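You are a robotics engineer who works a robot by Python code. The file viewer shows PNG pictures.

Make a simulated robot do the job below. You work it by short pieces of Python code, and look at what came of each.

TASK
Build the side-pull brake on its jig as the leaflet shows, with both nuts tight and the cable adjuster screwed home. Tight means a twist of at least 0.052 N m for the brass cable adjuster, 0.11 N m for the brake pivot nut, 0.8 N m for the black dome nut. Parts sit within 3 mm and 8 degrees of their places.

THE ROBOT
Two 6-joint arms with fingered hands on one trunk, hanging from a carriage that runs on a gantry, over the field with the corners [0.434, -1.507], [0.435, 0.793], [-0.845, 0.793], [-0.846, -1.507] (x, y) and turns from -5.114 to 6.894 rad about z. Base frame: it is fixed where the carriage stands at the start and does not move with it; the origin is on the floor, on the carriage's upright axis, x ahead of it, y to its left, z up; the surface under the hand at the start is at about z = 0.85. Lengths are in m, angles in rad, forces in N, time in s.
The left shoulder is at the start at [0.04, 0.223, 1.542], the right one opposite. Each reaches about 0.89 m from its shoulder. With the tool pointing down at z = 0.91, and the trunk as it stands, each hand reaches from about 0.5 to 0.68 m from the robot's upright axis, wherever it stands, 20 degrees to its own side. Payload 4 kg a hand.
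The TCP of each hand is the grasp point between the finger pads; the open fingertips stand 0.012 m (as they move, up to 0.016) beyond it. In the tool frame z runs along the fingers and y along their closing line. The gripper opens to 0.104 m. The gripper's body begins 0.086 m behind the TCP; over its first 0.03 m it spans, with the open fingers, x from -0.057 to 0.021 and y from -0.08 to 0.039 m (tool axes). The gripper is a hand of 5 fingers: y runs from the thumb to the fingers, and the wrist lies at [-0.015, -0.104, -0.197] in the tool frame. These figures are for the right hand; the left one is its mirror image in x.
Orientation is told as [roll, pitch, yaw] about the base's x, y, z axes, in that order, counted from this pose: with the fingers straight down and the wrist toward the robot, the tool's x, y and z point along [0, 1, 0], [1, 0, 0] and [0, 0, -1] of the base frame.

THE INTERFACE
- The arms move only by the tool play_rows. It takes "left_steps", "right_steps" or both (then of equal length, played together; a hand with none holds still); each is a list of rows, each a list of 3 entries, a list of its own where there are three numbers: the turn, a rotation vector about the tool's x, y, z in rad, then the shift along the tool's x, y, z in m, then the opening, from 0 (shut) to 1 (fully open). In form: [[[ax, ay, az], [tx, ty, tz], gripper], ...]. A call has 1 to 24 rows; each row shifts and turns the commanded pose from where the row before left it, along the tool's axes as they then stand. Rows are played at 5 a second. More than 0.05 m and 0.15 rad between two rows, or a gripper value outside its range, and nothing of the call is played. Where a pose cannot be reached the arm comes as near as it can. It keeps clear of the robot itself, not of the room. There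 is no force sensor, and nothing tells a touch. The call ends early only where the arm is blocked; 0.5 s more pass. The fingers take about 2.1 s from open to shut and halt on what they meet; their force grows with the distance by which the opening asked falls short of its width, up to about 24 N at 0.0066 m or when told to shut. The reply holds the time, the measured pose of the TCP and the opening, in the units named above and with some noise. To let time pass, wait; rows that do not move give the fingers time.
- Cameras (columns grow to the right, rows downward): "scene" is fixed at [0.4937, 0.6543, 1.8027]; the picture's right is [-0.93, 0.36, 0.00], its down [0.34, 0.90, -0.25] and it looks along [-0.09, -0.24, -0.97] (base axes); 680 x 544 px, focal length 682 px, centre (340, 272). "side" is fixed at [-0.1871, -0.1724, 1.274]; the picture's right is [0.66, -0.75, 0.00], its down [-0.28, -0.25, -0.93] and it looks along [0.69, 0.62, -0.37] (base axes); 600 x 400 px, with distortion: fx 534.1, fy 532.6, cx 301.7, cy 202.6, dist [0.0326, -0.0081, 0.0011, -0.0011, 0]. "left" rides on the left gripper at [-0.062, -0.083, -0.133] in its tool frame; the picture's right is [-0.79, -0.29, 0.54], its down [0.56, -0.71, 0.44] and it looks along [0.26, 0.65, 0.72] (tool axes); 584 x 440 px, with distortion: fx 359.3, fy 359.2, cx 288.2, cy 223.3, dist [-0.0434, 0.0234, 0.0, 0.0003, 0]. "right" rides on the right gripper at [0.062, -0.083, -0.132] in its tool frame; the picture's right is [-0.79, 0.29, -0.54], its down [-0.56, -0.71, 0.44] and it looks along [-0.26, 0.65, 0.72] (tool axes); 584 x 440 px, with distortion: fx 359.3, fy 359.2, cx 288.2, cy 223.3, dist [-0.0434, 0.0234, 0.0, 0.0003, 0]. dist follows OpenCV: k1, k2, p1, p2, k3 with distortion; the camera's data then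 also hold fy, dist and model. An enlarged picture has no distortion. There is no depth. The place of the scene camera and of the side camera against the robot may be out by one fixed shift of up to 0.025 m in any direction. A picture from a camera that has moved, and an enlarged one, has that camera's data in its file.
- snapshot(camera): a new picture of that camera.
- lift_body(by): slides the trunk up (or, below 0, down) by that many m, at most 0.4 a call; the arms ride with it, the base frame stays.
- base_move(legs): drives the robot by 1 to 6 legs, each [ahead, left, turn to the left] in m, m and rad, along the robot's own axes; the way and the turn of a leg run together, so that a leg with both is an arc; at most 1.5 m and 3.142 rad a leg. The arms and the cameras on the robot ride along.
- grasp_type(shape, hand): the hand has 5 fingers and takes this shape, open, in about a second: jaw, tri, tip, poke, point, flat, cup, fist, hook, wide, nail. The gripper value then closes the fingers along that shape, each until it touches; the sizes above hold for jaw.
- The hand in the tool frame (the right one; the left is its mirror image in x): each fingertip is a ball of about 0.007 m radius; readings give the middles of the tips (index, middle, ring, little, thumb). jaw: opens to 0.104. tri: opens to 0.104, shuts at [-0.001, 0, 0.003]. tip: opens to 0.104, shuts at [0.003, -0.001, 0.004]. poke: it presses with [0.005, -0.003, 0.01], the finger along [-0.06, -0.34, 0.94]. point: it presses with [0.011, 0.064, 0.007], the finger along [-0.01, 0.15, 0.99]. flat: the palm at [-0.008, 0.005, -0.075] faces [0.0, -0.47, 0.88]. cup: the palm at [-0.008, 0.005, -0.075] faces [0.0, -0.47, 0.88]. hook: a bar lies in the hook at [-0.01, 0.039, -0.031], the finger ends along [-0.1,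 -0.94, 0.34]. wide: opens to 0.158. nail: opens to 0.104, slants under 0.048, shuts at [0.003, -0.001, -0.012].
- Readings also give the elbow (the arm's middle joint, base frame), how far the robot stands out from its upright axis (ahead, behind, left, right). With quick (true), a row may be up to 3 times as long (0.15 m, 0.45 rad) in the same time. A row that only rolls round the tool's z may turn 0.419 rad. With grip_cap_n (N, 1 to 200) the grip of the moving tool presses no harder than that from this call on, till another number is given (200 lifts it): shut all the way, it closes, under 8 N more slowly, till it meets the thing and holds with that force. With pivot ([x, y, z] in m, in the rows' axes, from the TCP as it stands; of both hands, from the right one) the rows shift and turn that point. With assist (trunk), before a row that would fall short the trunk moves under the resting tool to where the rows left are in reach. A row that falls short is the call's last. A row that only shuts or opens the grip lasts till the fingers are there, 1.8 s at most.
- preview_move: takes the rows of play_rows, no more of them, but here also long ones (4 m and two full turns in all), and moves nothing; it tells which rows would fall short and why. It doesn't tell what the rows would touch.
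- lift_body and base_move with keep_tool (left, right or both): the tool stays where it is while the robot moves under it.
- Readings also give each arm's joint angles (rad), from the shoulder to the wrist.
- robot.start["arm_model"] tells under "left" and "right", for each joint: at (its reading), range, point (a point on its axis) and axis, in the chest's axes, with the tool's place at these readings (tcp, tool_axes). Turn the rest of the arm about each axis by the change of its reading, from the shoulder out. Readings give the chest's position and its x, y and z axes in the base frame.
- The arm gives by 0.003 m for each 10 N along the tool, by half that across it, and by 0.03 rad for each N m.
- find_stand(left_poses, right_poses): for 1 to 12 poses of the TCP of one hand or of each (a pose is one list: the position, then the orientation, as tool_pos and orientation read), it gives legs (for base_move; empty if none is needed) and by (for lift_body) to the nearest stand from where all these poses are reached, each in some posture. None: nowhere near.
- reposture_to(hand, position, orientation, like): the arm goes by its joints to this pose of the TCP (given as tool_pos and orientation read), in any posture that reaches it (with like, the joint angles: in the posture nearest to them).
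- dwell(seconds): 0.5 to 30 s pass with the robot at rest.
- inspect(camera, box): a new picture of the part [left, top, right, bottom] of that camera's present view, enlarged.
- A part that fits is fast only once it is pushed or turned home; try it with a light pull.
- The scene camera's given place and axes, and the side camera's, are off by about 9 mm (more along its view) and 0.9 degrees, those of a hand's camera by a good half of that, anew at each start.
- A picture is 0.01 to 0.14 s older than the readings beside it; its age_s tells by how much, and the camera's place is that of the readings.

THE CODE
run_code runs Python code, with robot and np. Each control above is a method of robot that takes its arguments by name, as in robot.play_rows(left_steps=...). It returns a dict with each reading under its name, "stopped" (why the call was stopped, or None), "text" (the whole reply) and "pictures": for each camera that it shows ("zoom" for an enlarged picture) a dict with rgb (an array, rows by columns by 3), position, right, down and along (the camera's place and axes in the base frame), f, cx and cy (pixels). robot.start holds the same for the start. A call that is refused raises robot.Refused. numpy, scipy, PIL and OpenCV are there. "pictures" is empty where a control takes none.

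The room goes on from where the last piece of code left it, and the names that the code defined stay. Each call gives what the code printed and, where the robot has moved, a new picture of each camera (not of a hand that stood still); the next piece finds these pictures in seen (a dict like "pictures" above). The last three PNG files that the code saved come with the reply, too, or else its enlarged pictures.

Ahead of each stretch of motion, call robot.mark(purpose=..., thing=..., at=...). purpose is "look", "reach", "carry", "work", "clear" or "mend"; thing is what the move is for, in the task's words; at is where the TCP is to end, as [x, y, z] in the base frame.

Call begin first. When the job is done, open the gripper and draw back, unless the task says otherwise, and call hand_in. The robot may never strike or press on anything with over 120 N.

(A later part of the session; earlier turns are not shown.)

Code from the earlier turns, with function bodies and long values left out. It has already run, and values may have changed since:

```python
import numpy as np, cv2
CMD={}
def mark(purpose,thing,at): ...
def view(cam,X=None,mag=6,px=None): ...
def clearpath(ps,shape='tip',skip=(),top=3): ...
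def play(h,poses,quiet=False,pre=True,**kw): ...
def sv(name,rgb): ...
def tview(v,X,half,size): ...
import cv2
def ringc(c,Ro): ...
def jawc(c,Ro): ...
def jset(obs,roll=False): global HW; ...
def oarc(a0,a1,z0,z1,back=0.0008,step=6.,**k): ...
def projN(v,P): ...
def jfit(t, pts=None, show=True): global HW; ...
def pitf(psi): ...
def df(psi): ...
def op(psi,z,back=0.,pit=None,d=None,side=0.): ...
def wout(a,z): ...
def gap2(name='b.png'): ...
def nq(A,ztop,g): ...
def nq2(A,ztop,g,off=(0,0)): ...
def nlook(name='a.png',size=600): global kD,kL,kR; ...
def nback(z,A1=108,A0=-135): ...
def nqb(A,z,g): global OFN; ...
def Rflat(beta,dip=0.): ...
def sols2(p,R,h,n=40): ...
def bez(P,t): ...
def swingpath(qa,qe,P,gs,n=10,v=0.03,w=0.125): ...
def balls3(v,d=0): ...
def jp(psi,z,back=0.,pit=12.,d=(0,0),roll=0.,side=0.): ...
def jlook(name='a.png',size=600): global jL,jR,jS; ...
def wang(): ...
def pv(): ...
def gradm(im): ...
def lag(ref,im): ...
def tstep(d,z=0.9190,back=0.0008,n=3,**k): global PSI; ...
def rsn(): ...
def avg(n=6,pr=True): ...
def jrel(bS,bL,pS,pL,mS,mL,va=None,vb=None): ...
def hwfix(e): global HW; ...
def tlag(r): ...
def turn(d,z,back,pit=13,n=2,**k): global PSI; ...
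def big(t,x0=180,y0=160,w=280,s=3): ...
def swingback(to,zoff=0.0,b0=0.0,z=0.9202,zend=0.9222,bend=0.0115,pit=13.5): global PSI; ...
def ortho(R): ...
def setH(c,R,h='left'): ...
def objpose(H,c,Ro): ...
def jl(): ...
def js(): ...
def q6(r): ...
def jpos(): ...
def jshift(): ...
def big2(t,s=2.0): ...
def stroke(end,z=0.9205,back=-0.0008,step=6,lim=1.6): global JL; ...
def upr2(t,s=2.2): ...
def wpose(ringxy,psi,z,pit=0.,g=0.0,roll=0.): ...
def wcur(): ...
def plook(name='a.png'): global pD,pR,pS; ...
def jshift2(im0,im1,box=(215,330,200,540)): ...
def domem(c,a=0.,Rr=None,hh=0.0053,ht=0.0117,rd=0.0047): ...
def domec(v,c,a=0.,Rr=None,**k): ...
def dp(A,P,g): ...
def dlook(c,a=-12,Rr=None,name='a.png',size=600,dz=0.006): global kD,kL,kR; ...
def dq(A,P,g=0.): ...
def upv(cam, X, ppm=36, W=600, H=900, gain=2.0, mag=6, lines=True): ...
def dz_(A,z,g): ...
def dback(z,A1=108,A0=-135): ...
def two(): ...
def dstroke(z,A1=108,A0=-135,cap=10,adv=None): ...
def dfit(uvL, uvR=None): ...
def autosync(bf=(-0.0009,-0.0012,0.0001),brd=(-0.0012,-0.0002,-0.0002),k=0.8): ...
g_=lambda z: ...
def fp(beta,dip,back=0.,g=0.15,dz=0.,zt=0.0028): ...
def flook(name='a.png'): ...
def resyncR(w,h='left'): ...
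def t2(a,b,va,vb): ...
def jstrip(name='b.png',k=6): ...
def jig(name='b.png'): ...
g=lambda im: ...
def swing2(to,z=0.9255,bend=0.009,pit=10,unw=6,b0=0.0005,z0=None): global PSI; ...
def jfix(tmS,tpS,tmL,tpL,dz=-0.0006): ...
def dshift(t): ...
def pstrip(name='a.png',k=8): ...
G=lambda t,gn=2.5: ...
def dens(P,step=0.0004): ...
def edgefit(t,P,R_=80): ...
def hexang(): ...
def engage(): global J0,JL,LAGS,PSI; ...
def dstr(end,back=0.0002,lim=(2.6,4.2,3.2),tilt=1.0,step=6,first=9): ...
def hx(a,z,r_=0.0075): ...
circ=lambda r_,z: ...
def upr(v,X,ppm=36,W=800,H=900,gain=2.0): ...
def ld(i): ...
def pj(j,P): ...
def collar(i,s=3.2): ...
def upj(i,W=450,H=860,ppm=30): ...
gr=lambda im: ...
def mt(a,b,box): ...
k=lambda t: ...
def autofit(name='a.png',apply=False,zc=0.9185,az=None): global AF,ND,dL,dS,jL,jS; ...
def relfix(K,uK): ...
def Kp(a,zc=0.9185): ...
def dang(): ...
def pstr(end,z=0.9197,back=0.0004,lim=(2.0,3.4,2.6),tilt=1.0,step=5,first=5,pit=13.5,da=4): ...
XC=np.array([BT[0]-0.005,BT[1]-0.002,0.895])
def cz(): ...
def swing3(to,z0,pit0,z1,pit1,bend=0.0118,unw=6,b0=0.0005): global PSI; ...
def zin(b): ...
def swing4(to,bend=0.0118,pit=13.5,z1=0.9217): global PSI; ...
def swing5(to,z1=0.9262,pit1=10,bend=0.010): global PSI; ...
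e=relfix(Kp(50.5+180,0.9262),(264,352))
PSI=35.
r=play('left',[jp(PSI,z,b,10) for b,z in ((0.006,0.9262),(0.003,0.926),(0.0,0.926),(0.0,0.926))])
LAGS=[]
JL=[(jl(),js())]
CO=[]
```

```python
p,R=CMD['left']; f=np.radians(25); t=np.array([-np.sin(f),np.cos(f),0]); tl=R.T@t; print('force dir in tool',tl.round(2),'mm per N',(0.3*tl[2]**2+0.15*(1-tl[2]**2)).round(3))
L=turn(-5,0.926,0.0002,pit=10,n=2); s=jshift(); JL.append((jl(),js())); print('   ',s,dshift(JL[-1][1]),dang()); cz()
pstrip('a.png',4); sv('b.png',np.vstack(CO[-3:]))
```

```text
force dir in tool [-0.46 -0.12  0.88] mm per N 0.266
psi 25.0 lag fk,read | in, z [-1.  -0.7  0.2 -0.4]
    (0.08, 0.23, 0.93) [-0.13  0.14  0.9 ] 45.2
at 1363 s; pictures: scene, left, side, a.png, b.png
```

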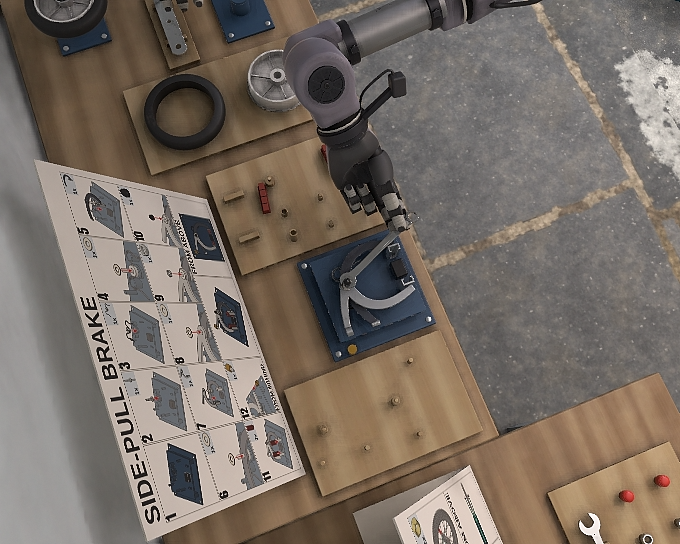

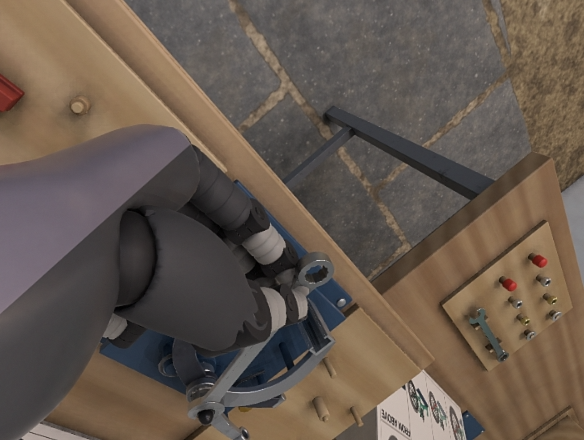

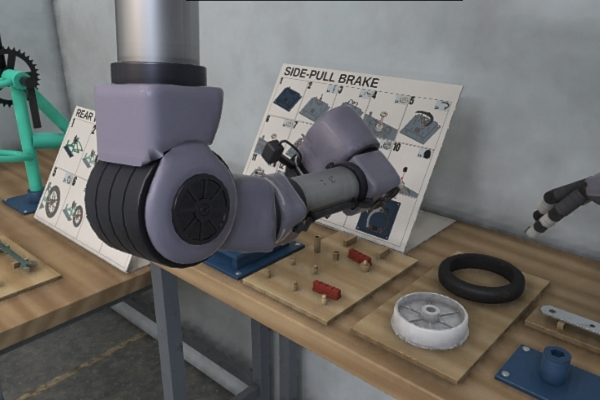

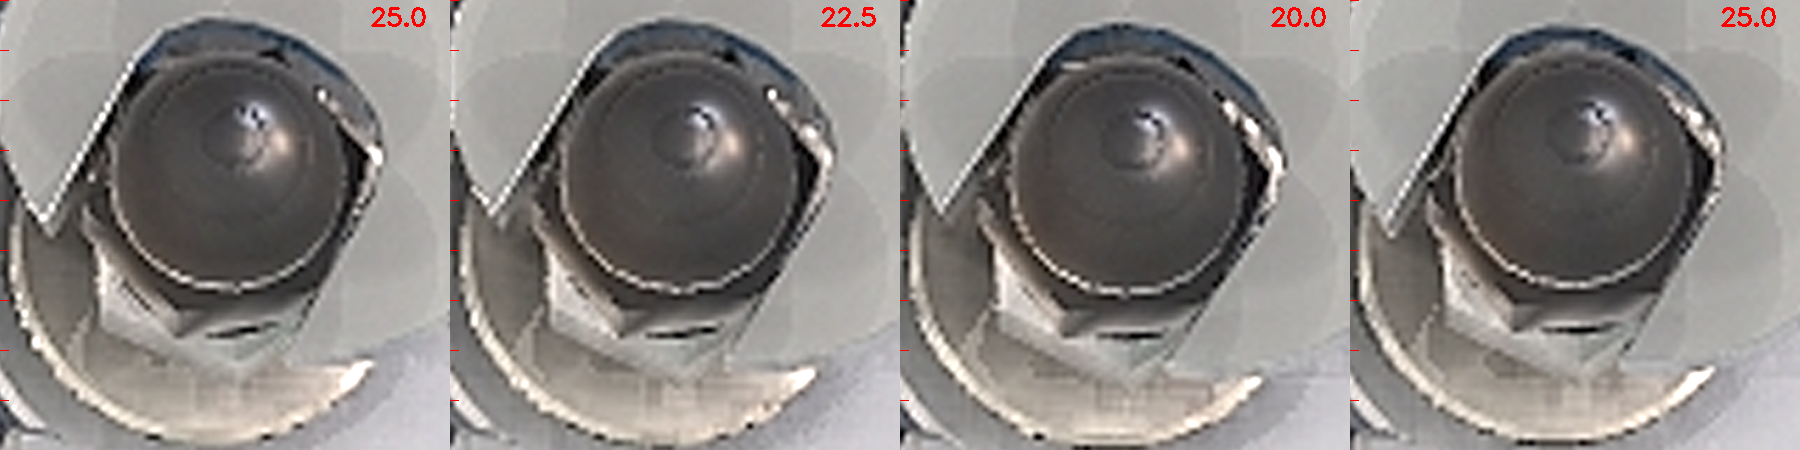

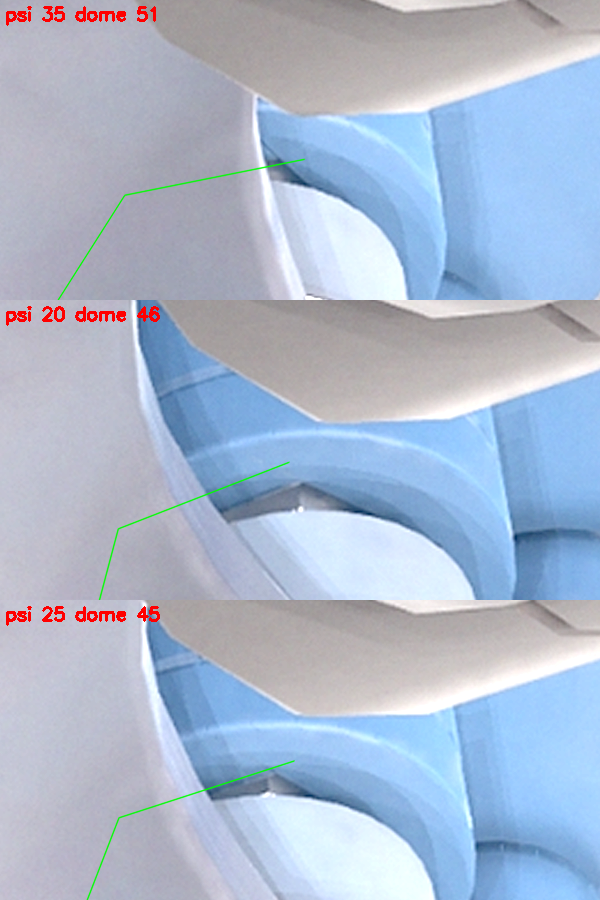

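```python
def swing6(to,z0,pit0,z1,pit1,bend=0.0118,unw=2.0):
    global PSI
    ps=[jp(PSI+unw*f,z0+dz,back=b,pit=pit0) for f,b,dz in ((0.6,0.001,0),(1,0.004,0.0002),(1,0.008,0.0005),(0.3,0.0125,0.0008))]
    a0=PSI; n=int(abs(to-a0)/6.5)+2; tt=np.linspace(0,1,n+1)[1:]; tt=tt*tt*(3-2*tt)*0.5+0.5*tt
    k=lambda t:max(0,(t-0.7)/0.3)
    ps+=[jp(a0+(to-a0)*t,z0+0.0008+(z1-z0-0.0008)*t,back=0.0145+(bend-0.0145)*k(t),pit=pit0+(pit1-pit0)*min(1,t*1.5)) for t in tt]
    ps+=[ps[-1]]
    cl=clearpath(ps,'tri',skip=('wrench','ring','dome','bolt')); print(cl[:2])
    if cl[0][0]<2.0: raise RuntimeError(str(cl))
    r=play('left',ps); PSI=float(to); return r
mark('reach','brake pivot nut',list(jp(-9,0.9217,0.0118,13.5)[0]))
r=swing6(-9,0.926,10,0.9217,13.5,bend=0.012)
autofit('a.png',az=6); JL.append((jl(),js())); cz(); sv('b.png',CO[-1])
```

```text
[(12.4, 'middle', 'hD', 0), (18.7, 'middle', 'dk7', 0)]
left708 t 1365.5 cmd [0.2811 0.475  0.9458] rpy [ -43.3   68.6 -163.4] w 0.0 | read-cmd [-1.2 -0.  -2.5] fk-cmd [-0.7 -2.4 -0.8] rot [6. 2. 5.] 
dome hex 45.4 ND [ 0.02 -0.22] dS [-12. -11.] 8.7 dL [-21.  22.] 7.3
at 1366 s; pictures: scene, left, side, a.png, b.png
```

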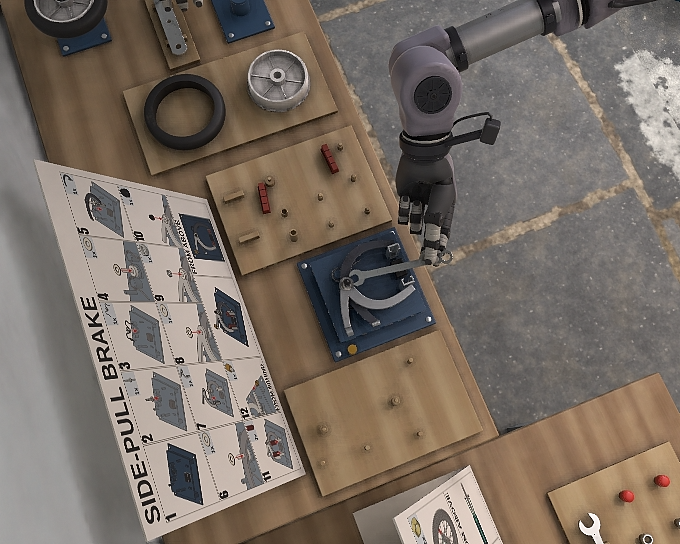

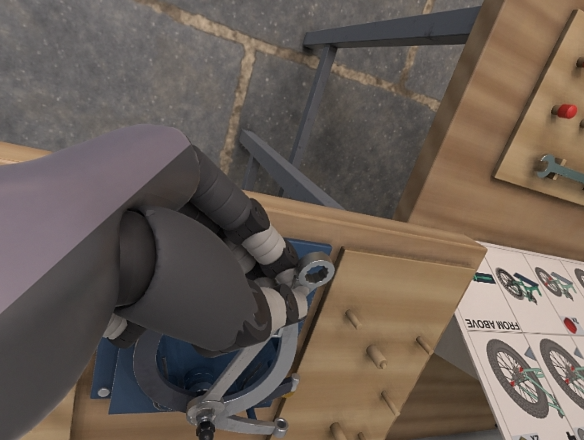

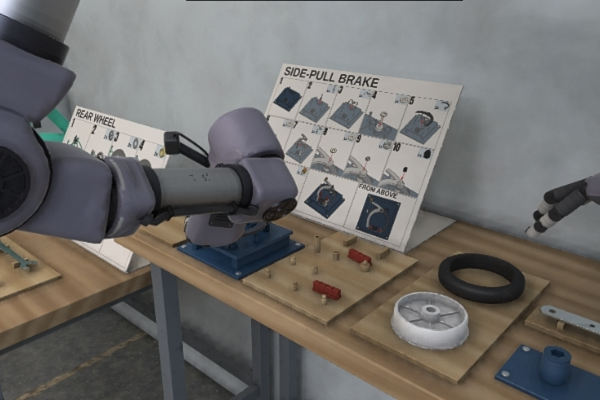

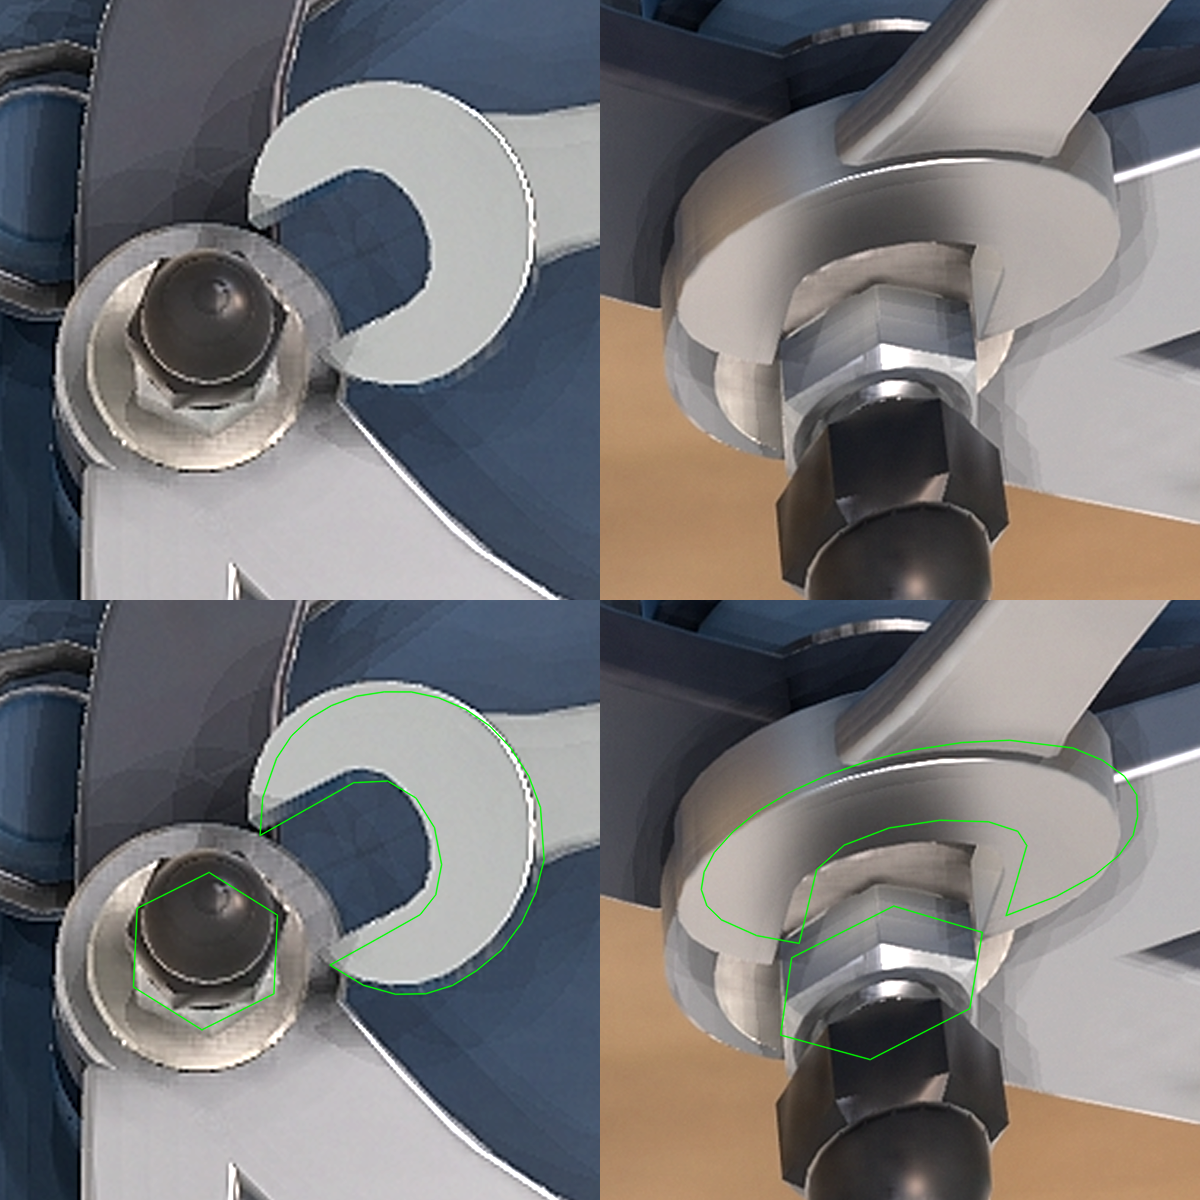

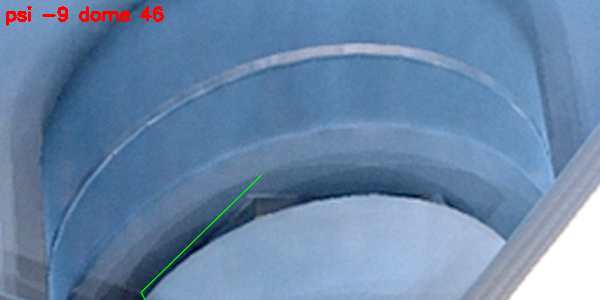

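```python
e=relfix(Kp(9+180),(280,345)); hwfix(e); PSI=-7.
r=play('left',[jp(PSI,zin(0.0118),0.0118,13.5),jp(PSI,zin(0.0088),0.0088,13.5),jp(PSI,zin(0.0088),0.0088,13.5)])
autofit('a.png',az=9)
```

```text
shL [-7. 39.] e [ 0.4 -1.3 -1. ]
left709 t 1366.2 cmd [0.2834 0.4715 0.9453] rpy [ -42.1   69.3 -159.8] w 0.0 | read-cmd [-1.6 -1.3  0. ] fk-cmd [-0.8 -2.  -0.2] rot [ 1. -2.  3.] 
dome hex 44.6 ND [ 0.02 -0.22] dS [ 1. -9.] 8.6 dL [ 9. 30.] 6.3
at 1366 s; pictures: scene, left, side, a.png
```

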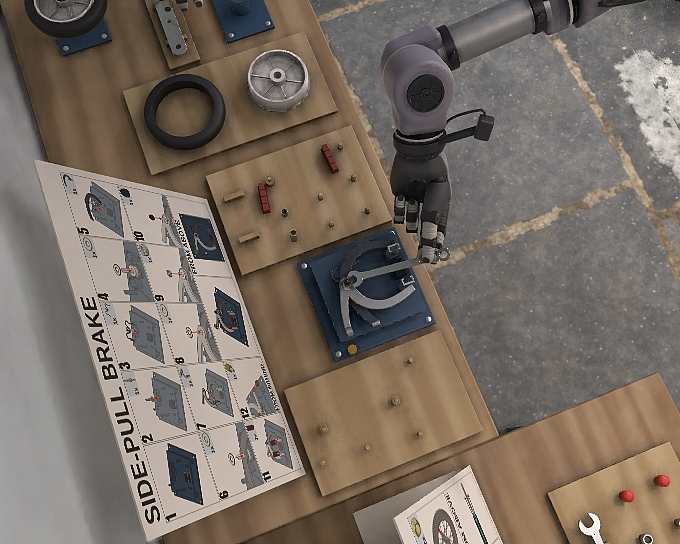

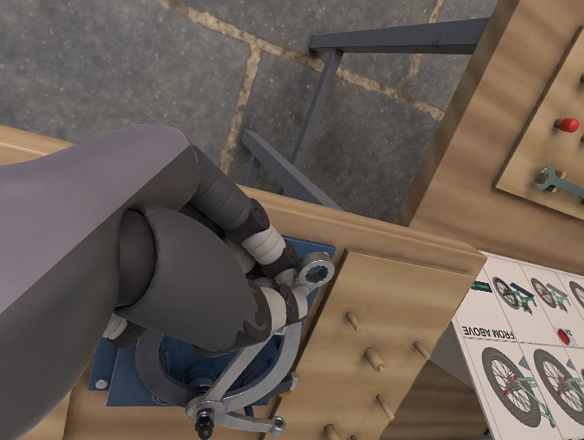

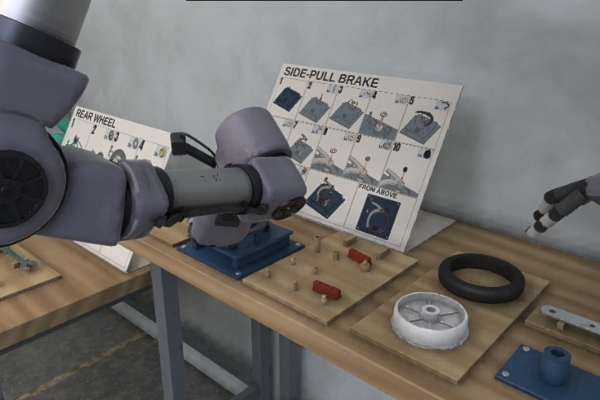

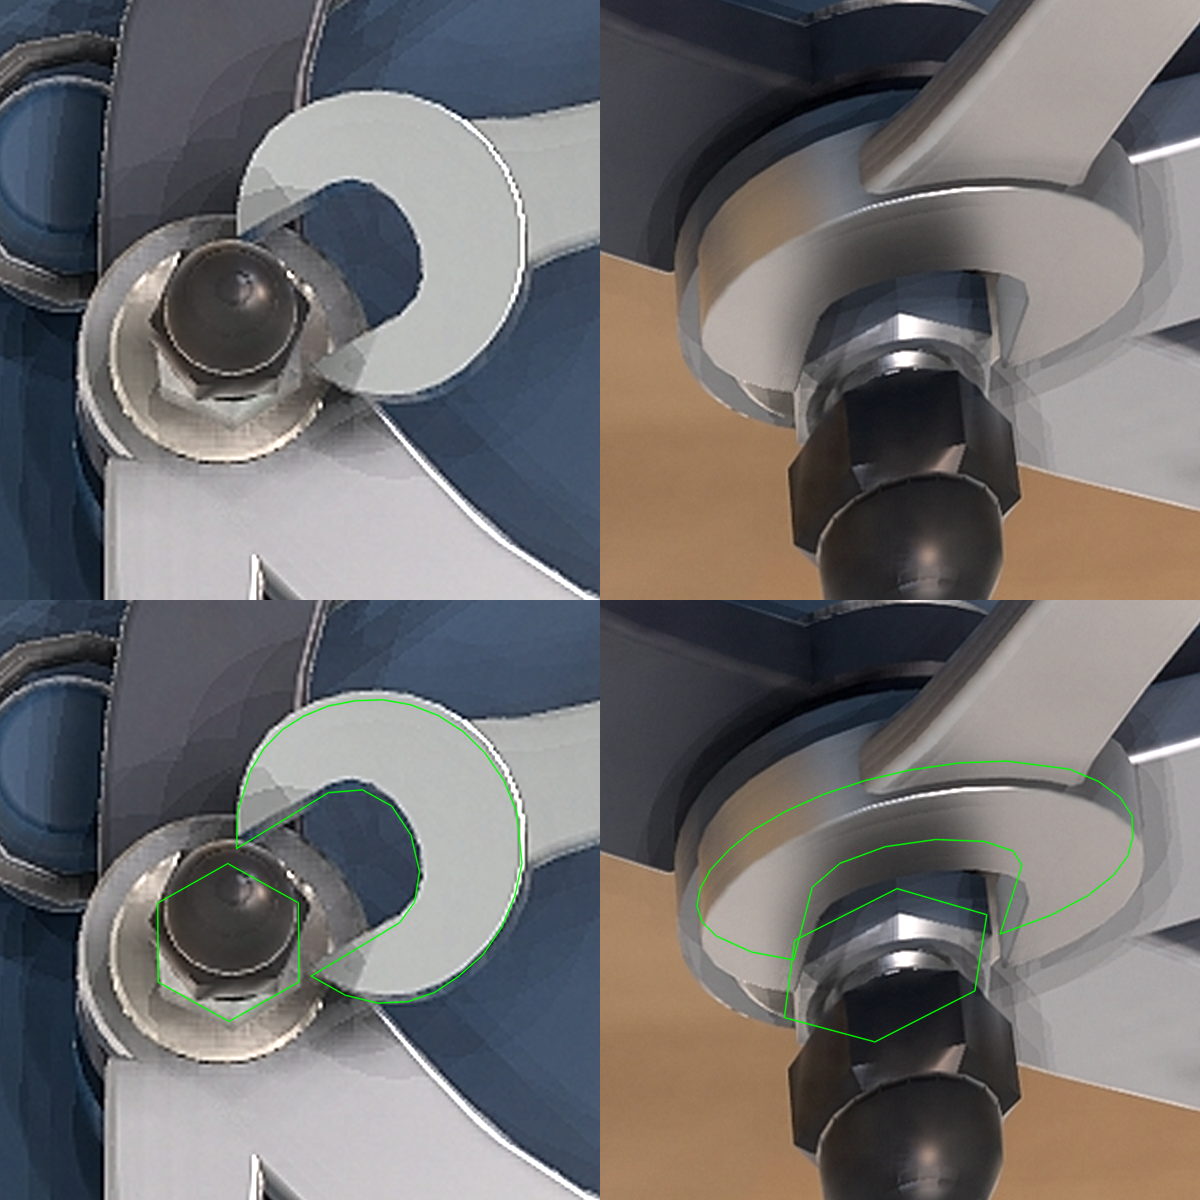

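```python
r=play('left',[jp(PSI,zin(b),b,13.5) for b in (0.006,0.003,0.0003,0.0003)])
mark('work','brake pivot nut',list(jp(-22,0.9197,0.0004,13.5)[0]))
LAGS=[]; J0=jl()['rgb']; JL=[(jl(),js())]; LAGS.append((PSI,tlag(r))); print(LAGS)
ok=pstr(-32,z=0.9197,back=0.0003,first=7,step=2,lim=(LAGS[0][1][0]+2.0,4.0,1.9),tilt=0.9,da=9)
pstrip('a.png',8); jstrip('b.png',6)
```

```text
left710 t 1367.3 cmd [0.2918 0.4727 0.944 ] rpy [ -42.1   69.3 -159.9] w 0.0 | read-cmd [-2.2  0.2 -1.5] fk-cmd [-0.4 -1.4 -0.8] rot [ 1. -2.  2.] 
[(-7.0, array([-1. ,  0. , -0.8, -0.9]))]
dome angle 47.8
psi -14.0 lag fk,read | in, z [ 0.9  2.3 -0.3 -1.2]
    (1.37, 0.16, 0.77) dome [-0.13  0.41  0.9 ] 41.8
psi -16.0 lag fk,read | in, z [ 1.   2.7 -0.9 -0.5]
    (1.72, 0.2, 0.73) dome [-0.15  0.61  0.89] 41.2
psi -18.0 lag fk,read | in, z [ 0.4  2.4 -0.6 -0.7]
    (2.11, 1.84, 0.65) dome [-0.41  1.66  0.87] 41.2
stop
at 1370 s; pictures: scene, left, side, a.png, b.png
```

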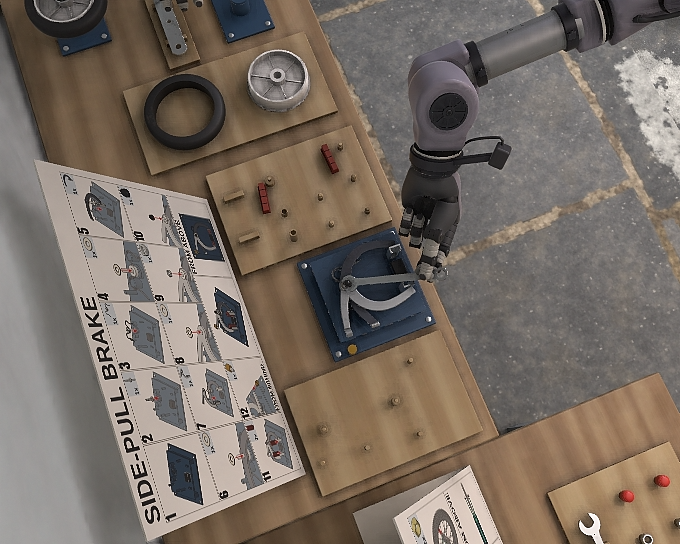

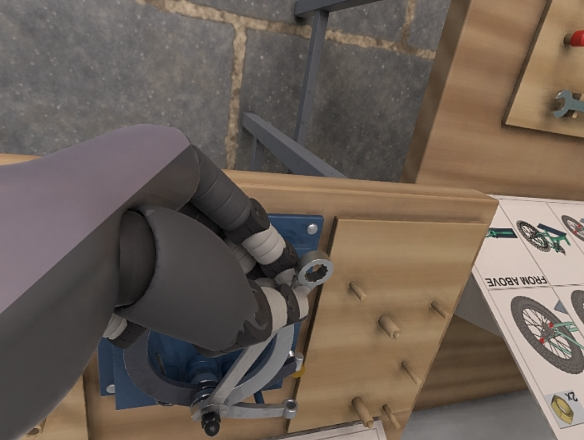

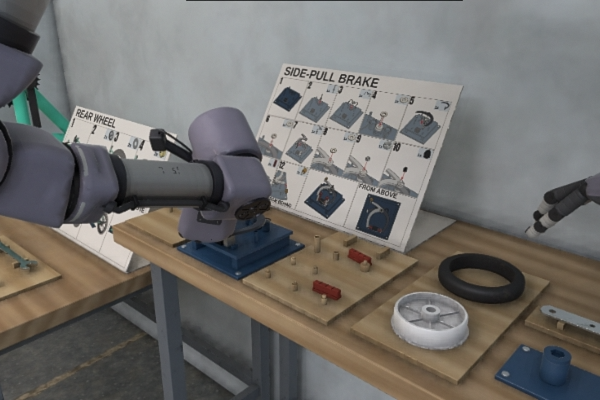

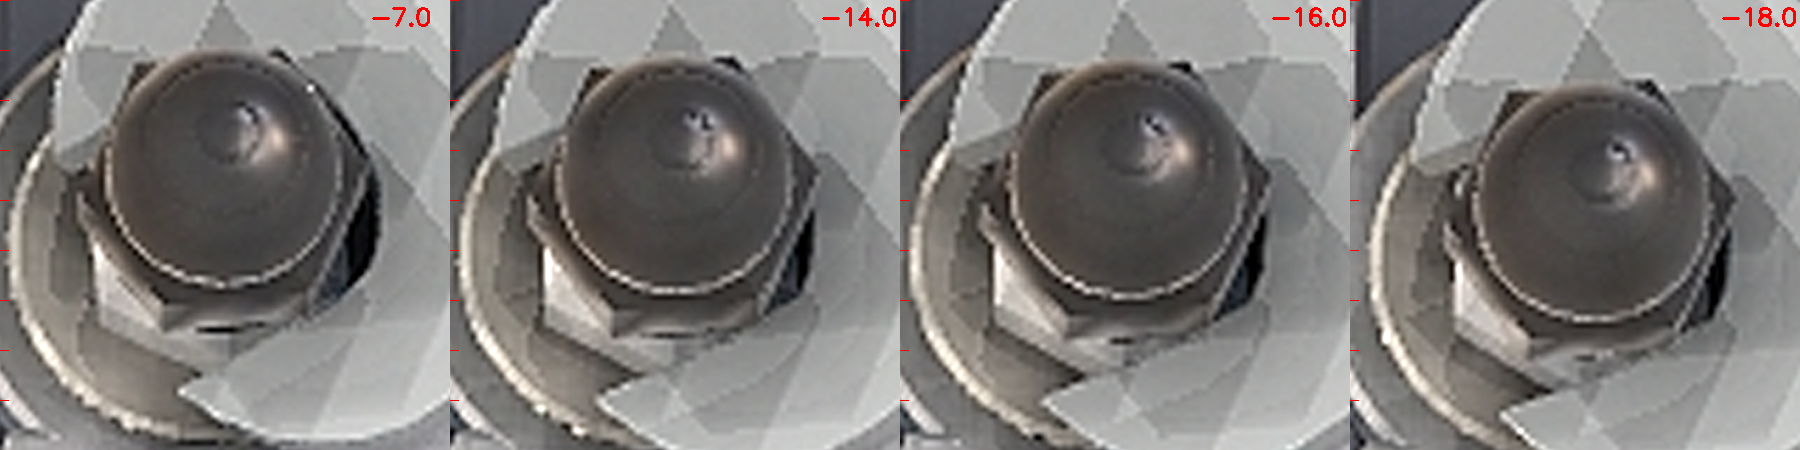

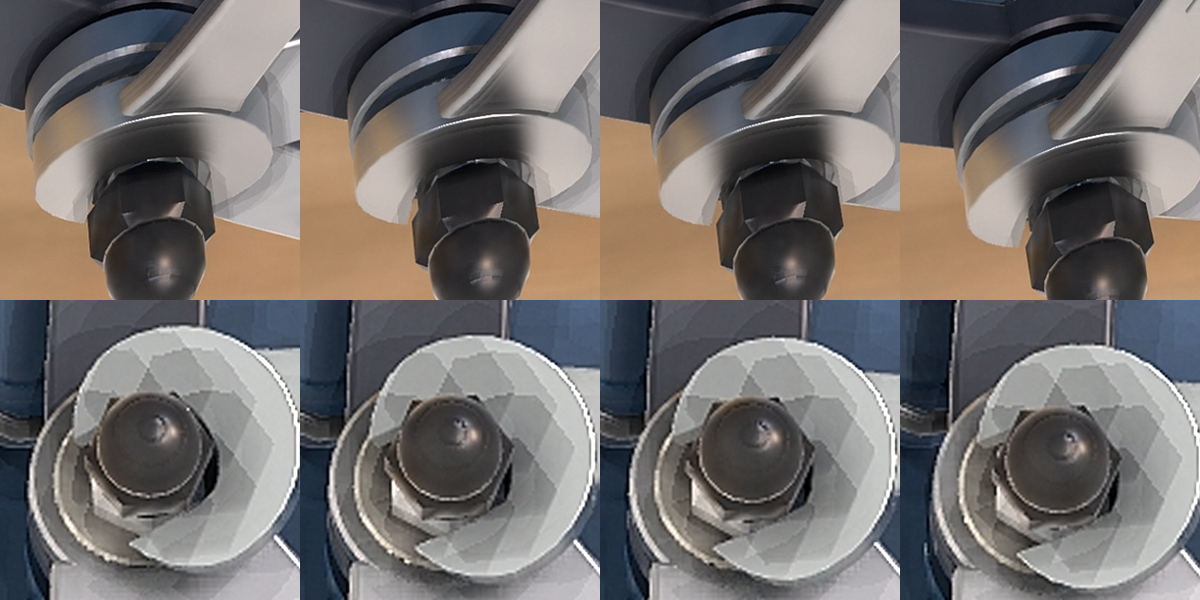

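```python
for d in (-4,-3):
    L=turn(d,0.9197,0.0005,pit=13.5,n=1); s=jshift(); JL.append((jl(),js())); print('   ',s,dshift(JL[-1][1]),dang())
cz(); pstrip('a.png',4); jstrip('b.png',6); sv('c.png',np.vstack(CO[-2:]))
```

```text
psi -14.0 lag fk,read | in, z [-0.6 -0.3 -1.2 -1.2]
    (0.62, 0.78, 0.77) [-0.47  0.87  0.9 ] 41.5
psi -11.0 lag fk,read | in, z [-0.2  1.4 -1.8 -1. ]
    (1.02, 0.7, 0.77) [-0.19  0.12  0.91] 45.8
at 1372 s; pictures: scene, left, side, a.png, b.png, c.png
```

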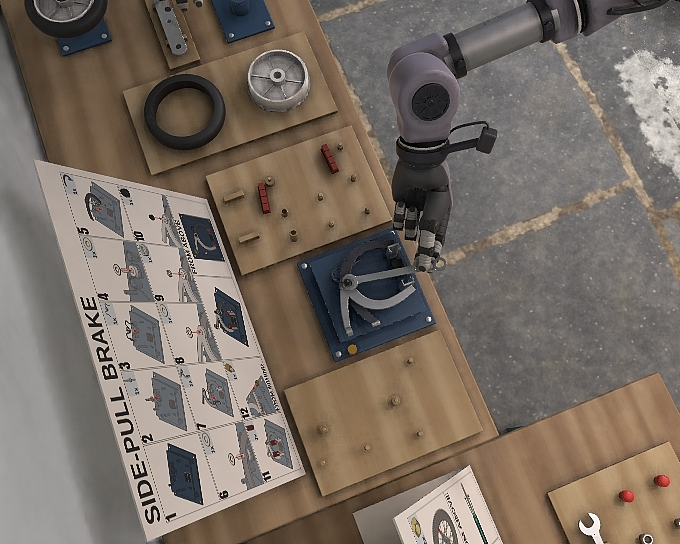

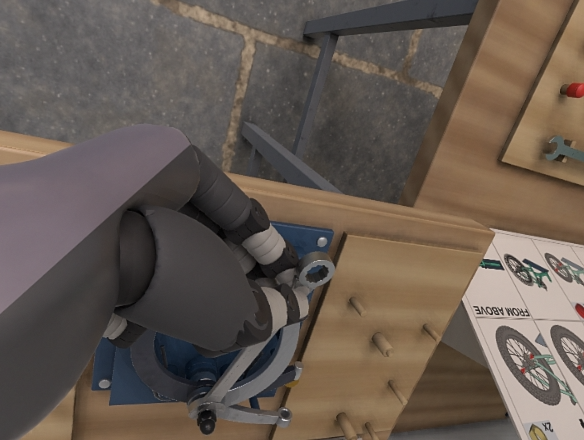

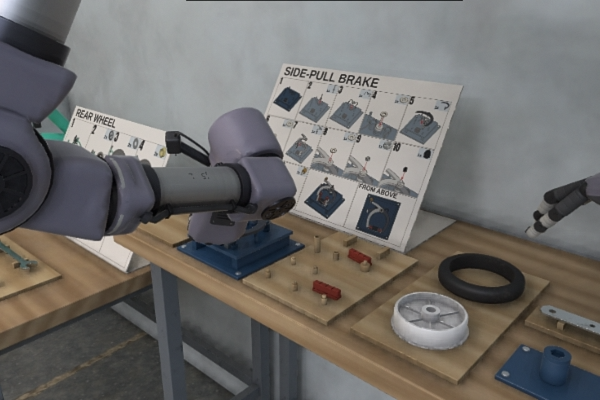

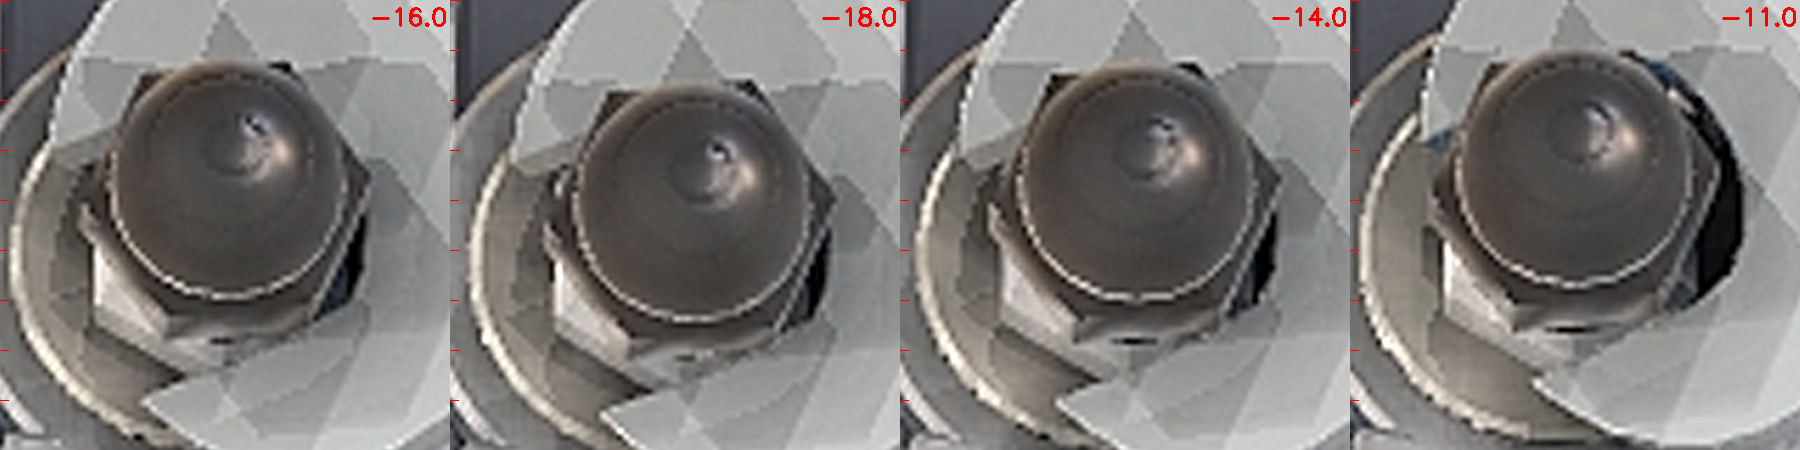

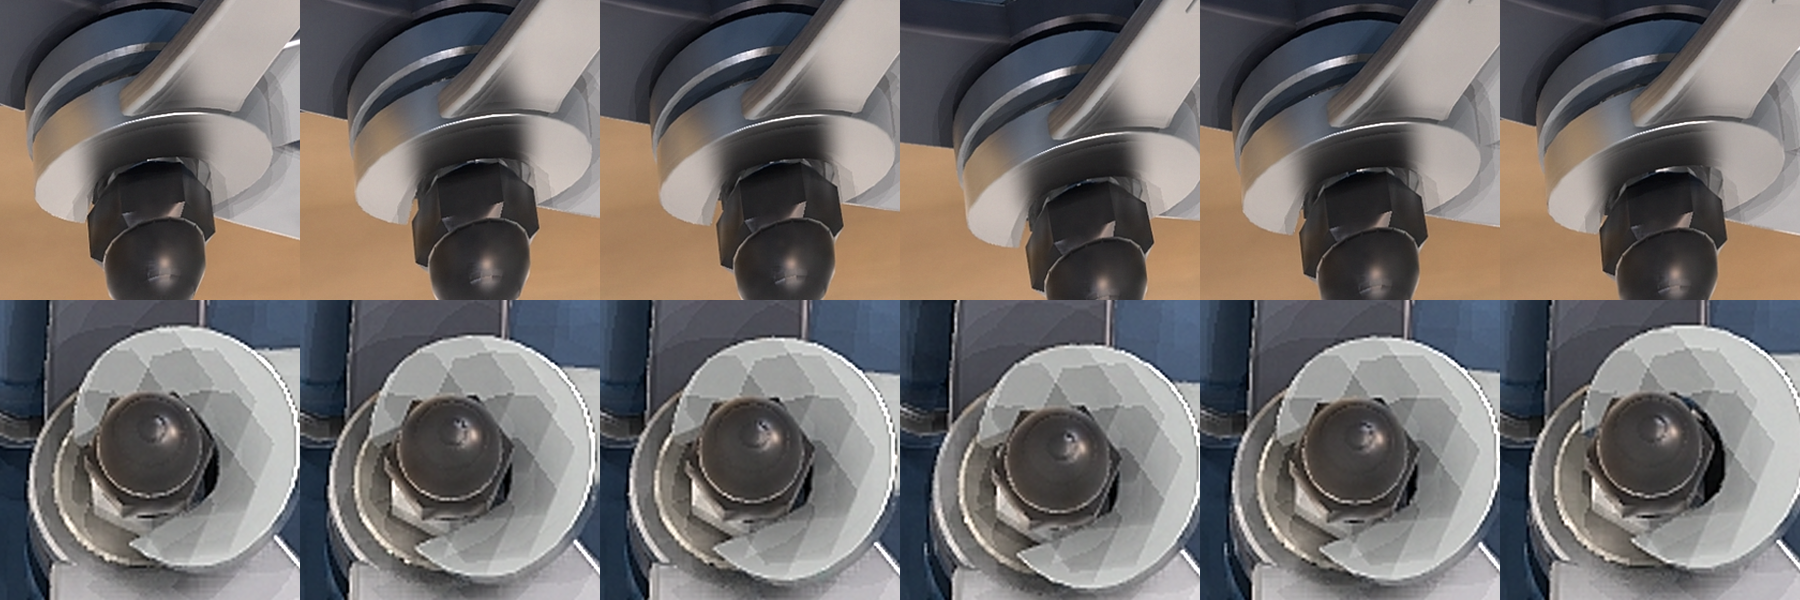

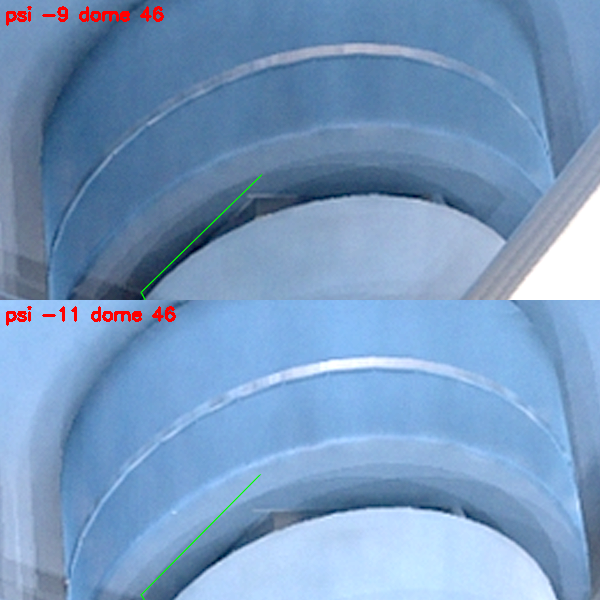

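```python
def zz(cam,box): 
    r=robot.inspect(camera=cam,box=[int(b) for b in box]); return r['pictures']['zoom']
R1=robot.snapshot(camera='right')['pictures']['right']['rgb']
a=zz('side',[312,170,352,210])['rgb']; b=zz('side',[262,166,302,206])['rgb']
c=zz('scene',[205,295,255,335])['rgb']; d=zz('scene',[240,380,290,420])['rgb']
def fit(im,h=600): return cv2.resize(im,(int(im.shape[1]*h/im.shape[0]),h),interpolation=cv2.INTER_CUBIC)
sv('a.png',np.hstack([fit(a),fit(np.ascontiguousarray(np.rot90(c,-1))),fit(np.ascontiguousarray(np.rot90(d,-1)))]))
sv('b.png',R1)
t=G(tview(view('left',XC,10),XC,120,900),3.0); sv('c.png',t['rgb'][150:650])
```

```text
at 1372 s; pictures: a.png, b.png, c.png
```

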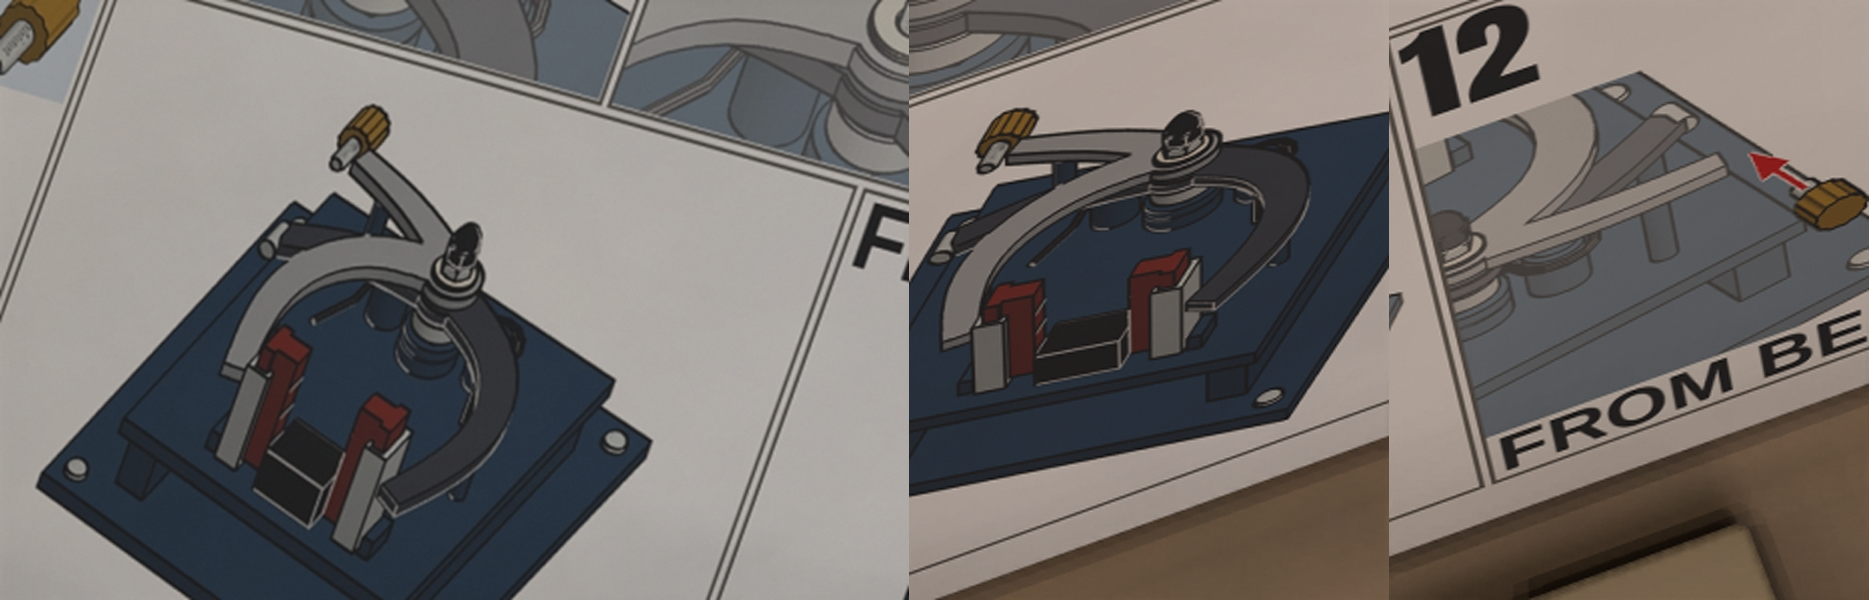

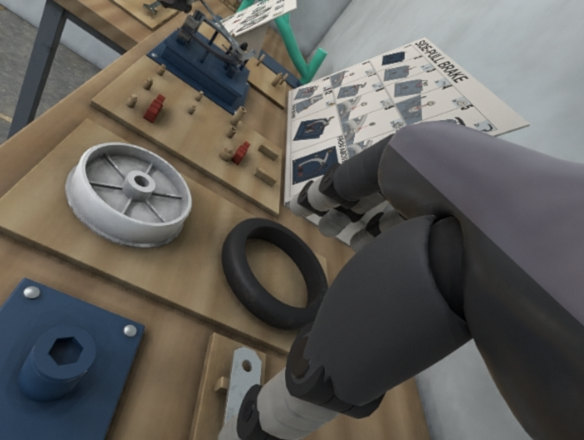

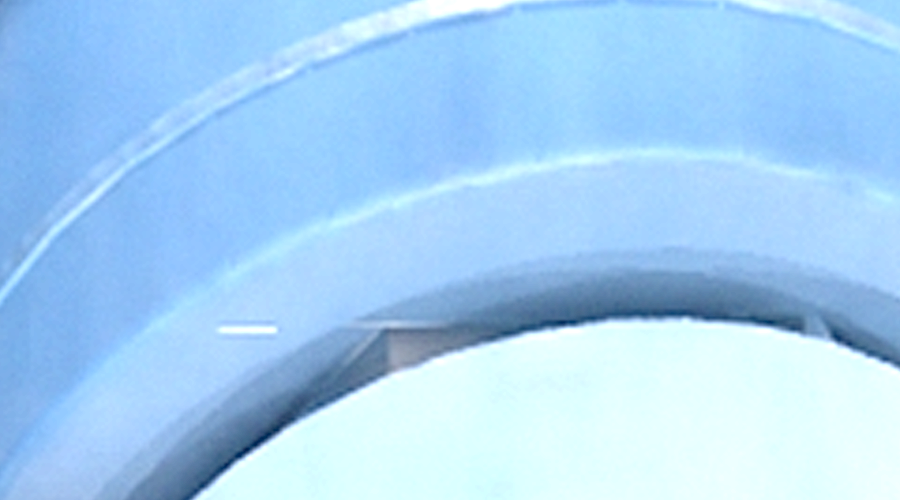

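```python
a=zz('side',[326,181,338,193]); print(a['rgb'].shape, a['f'])
b=zz('side',[312,170,352,210]); print(b['rgb'].shape, b['f'])
c=zz('scene',[205,295,255,335]); print(c['rgb'].shape)
c2=zz('scene',[211,303,225,317]); d2=zz('scene',[243,408,259,422]); 
def gain(im,g): return (255*np.clip(im/255.*g,0,1)**0.8).astype(np.uint8)
sv('a.png',np.hstack([fit(gain(a['rgb'],1.3)),fit(np.ascontiguousarray(np.rot90(gain(c2['rgb'],1.3),-1)))]))
sv('b.png',fit(gain(b['rgb'][150:290,340:470] if b['rgb'].shape[0]>=400 else b['rgb'],1.3),800))
```

```text
(396, 600, 3) 8363.9
(396, 600, 3) 5269.9
(544, 680, 3)
at 1372 s; pictures: a.png, b.png
```

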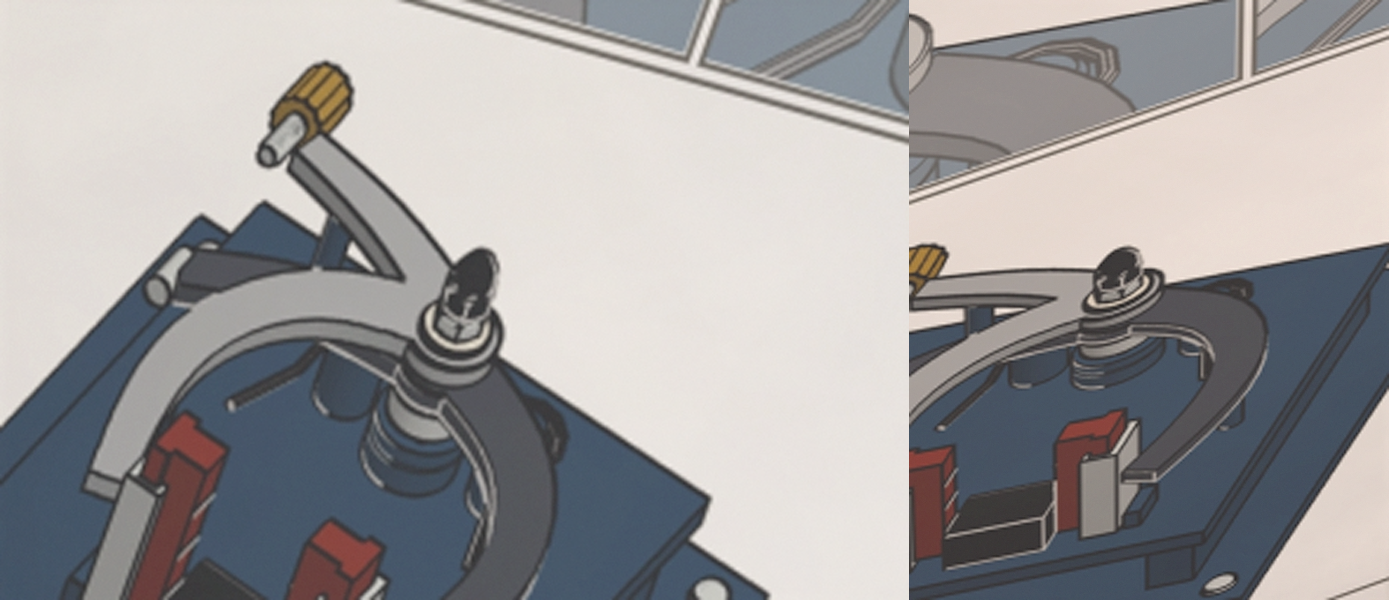

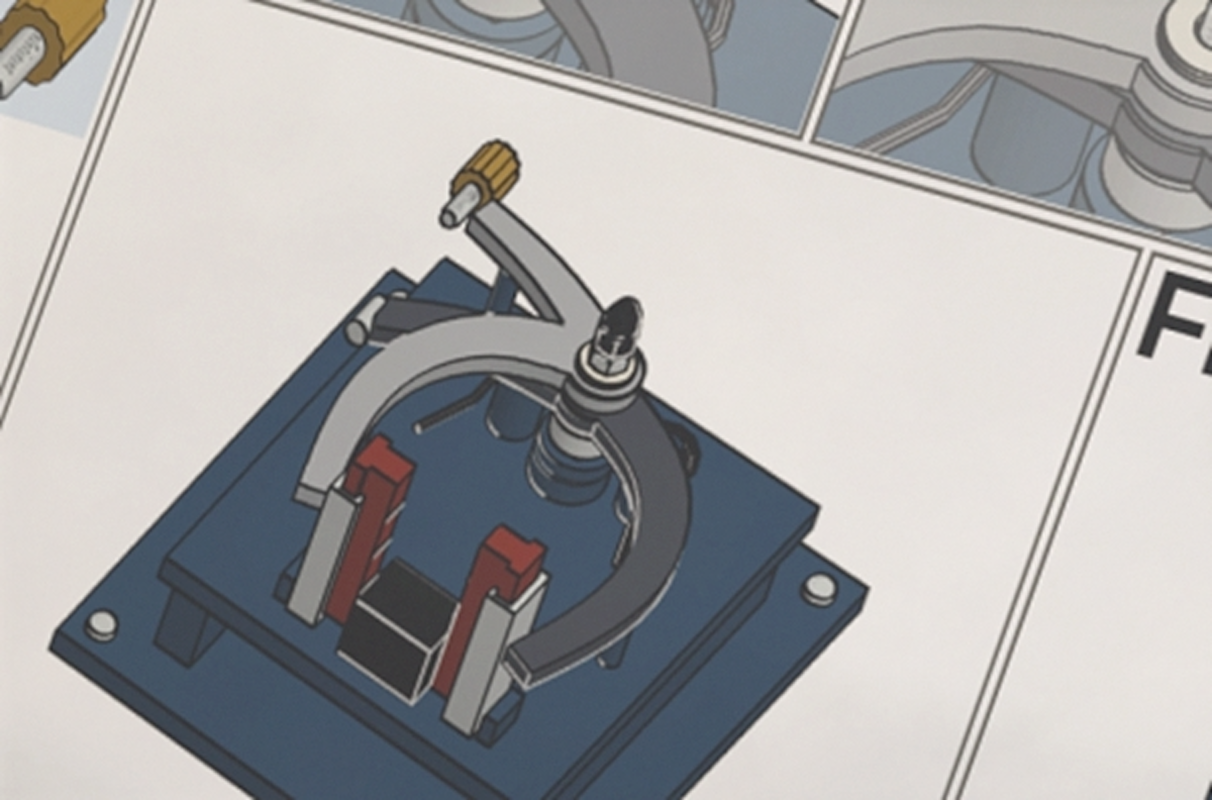

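```python
LF=zz('side',[302,178,358,222]); print(LF['rgb'].shape,LF['f'],LF['cx'],LF['cy'])
LFI=cv2.resize(gain(LF['rgb'],1.5),None,fx=3,fy=3,interpolation=cv2.INTER_CUBIC)
im=LFI.copy()
for x in range(0,im.shape[1],100): cv2.line(im,(x,0),(x,10),(255,0,0),1); cv2.putText(im,str(x),(x+2,22),0,0.45,(255,0,0),1)
for y in range(0,im.shape[0],100): cv2.line(im,(0,y),(10,y),(255,0,0),1); cv2.putText(im,str(y),(12,y+5),0,0.45,(255,0,0),1)
sv('a.png',im)
```

```text
(396, 600, 3) 4783.7 46.2 221.1
at 1372 s; pictures: a.png
```

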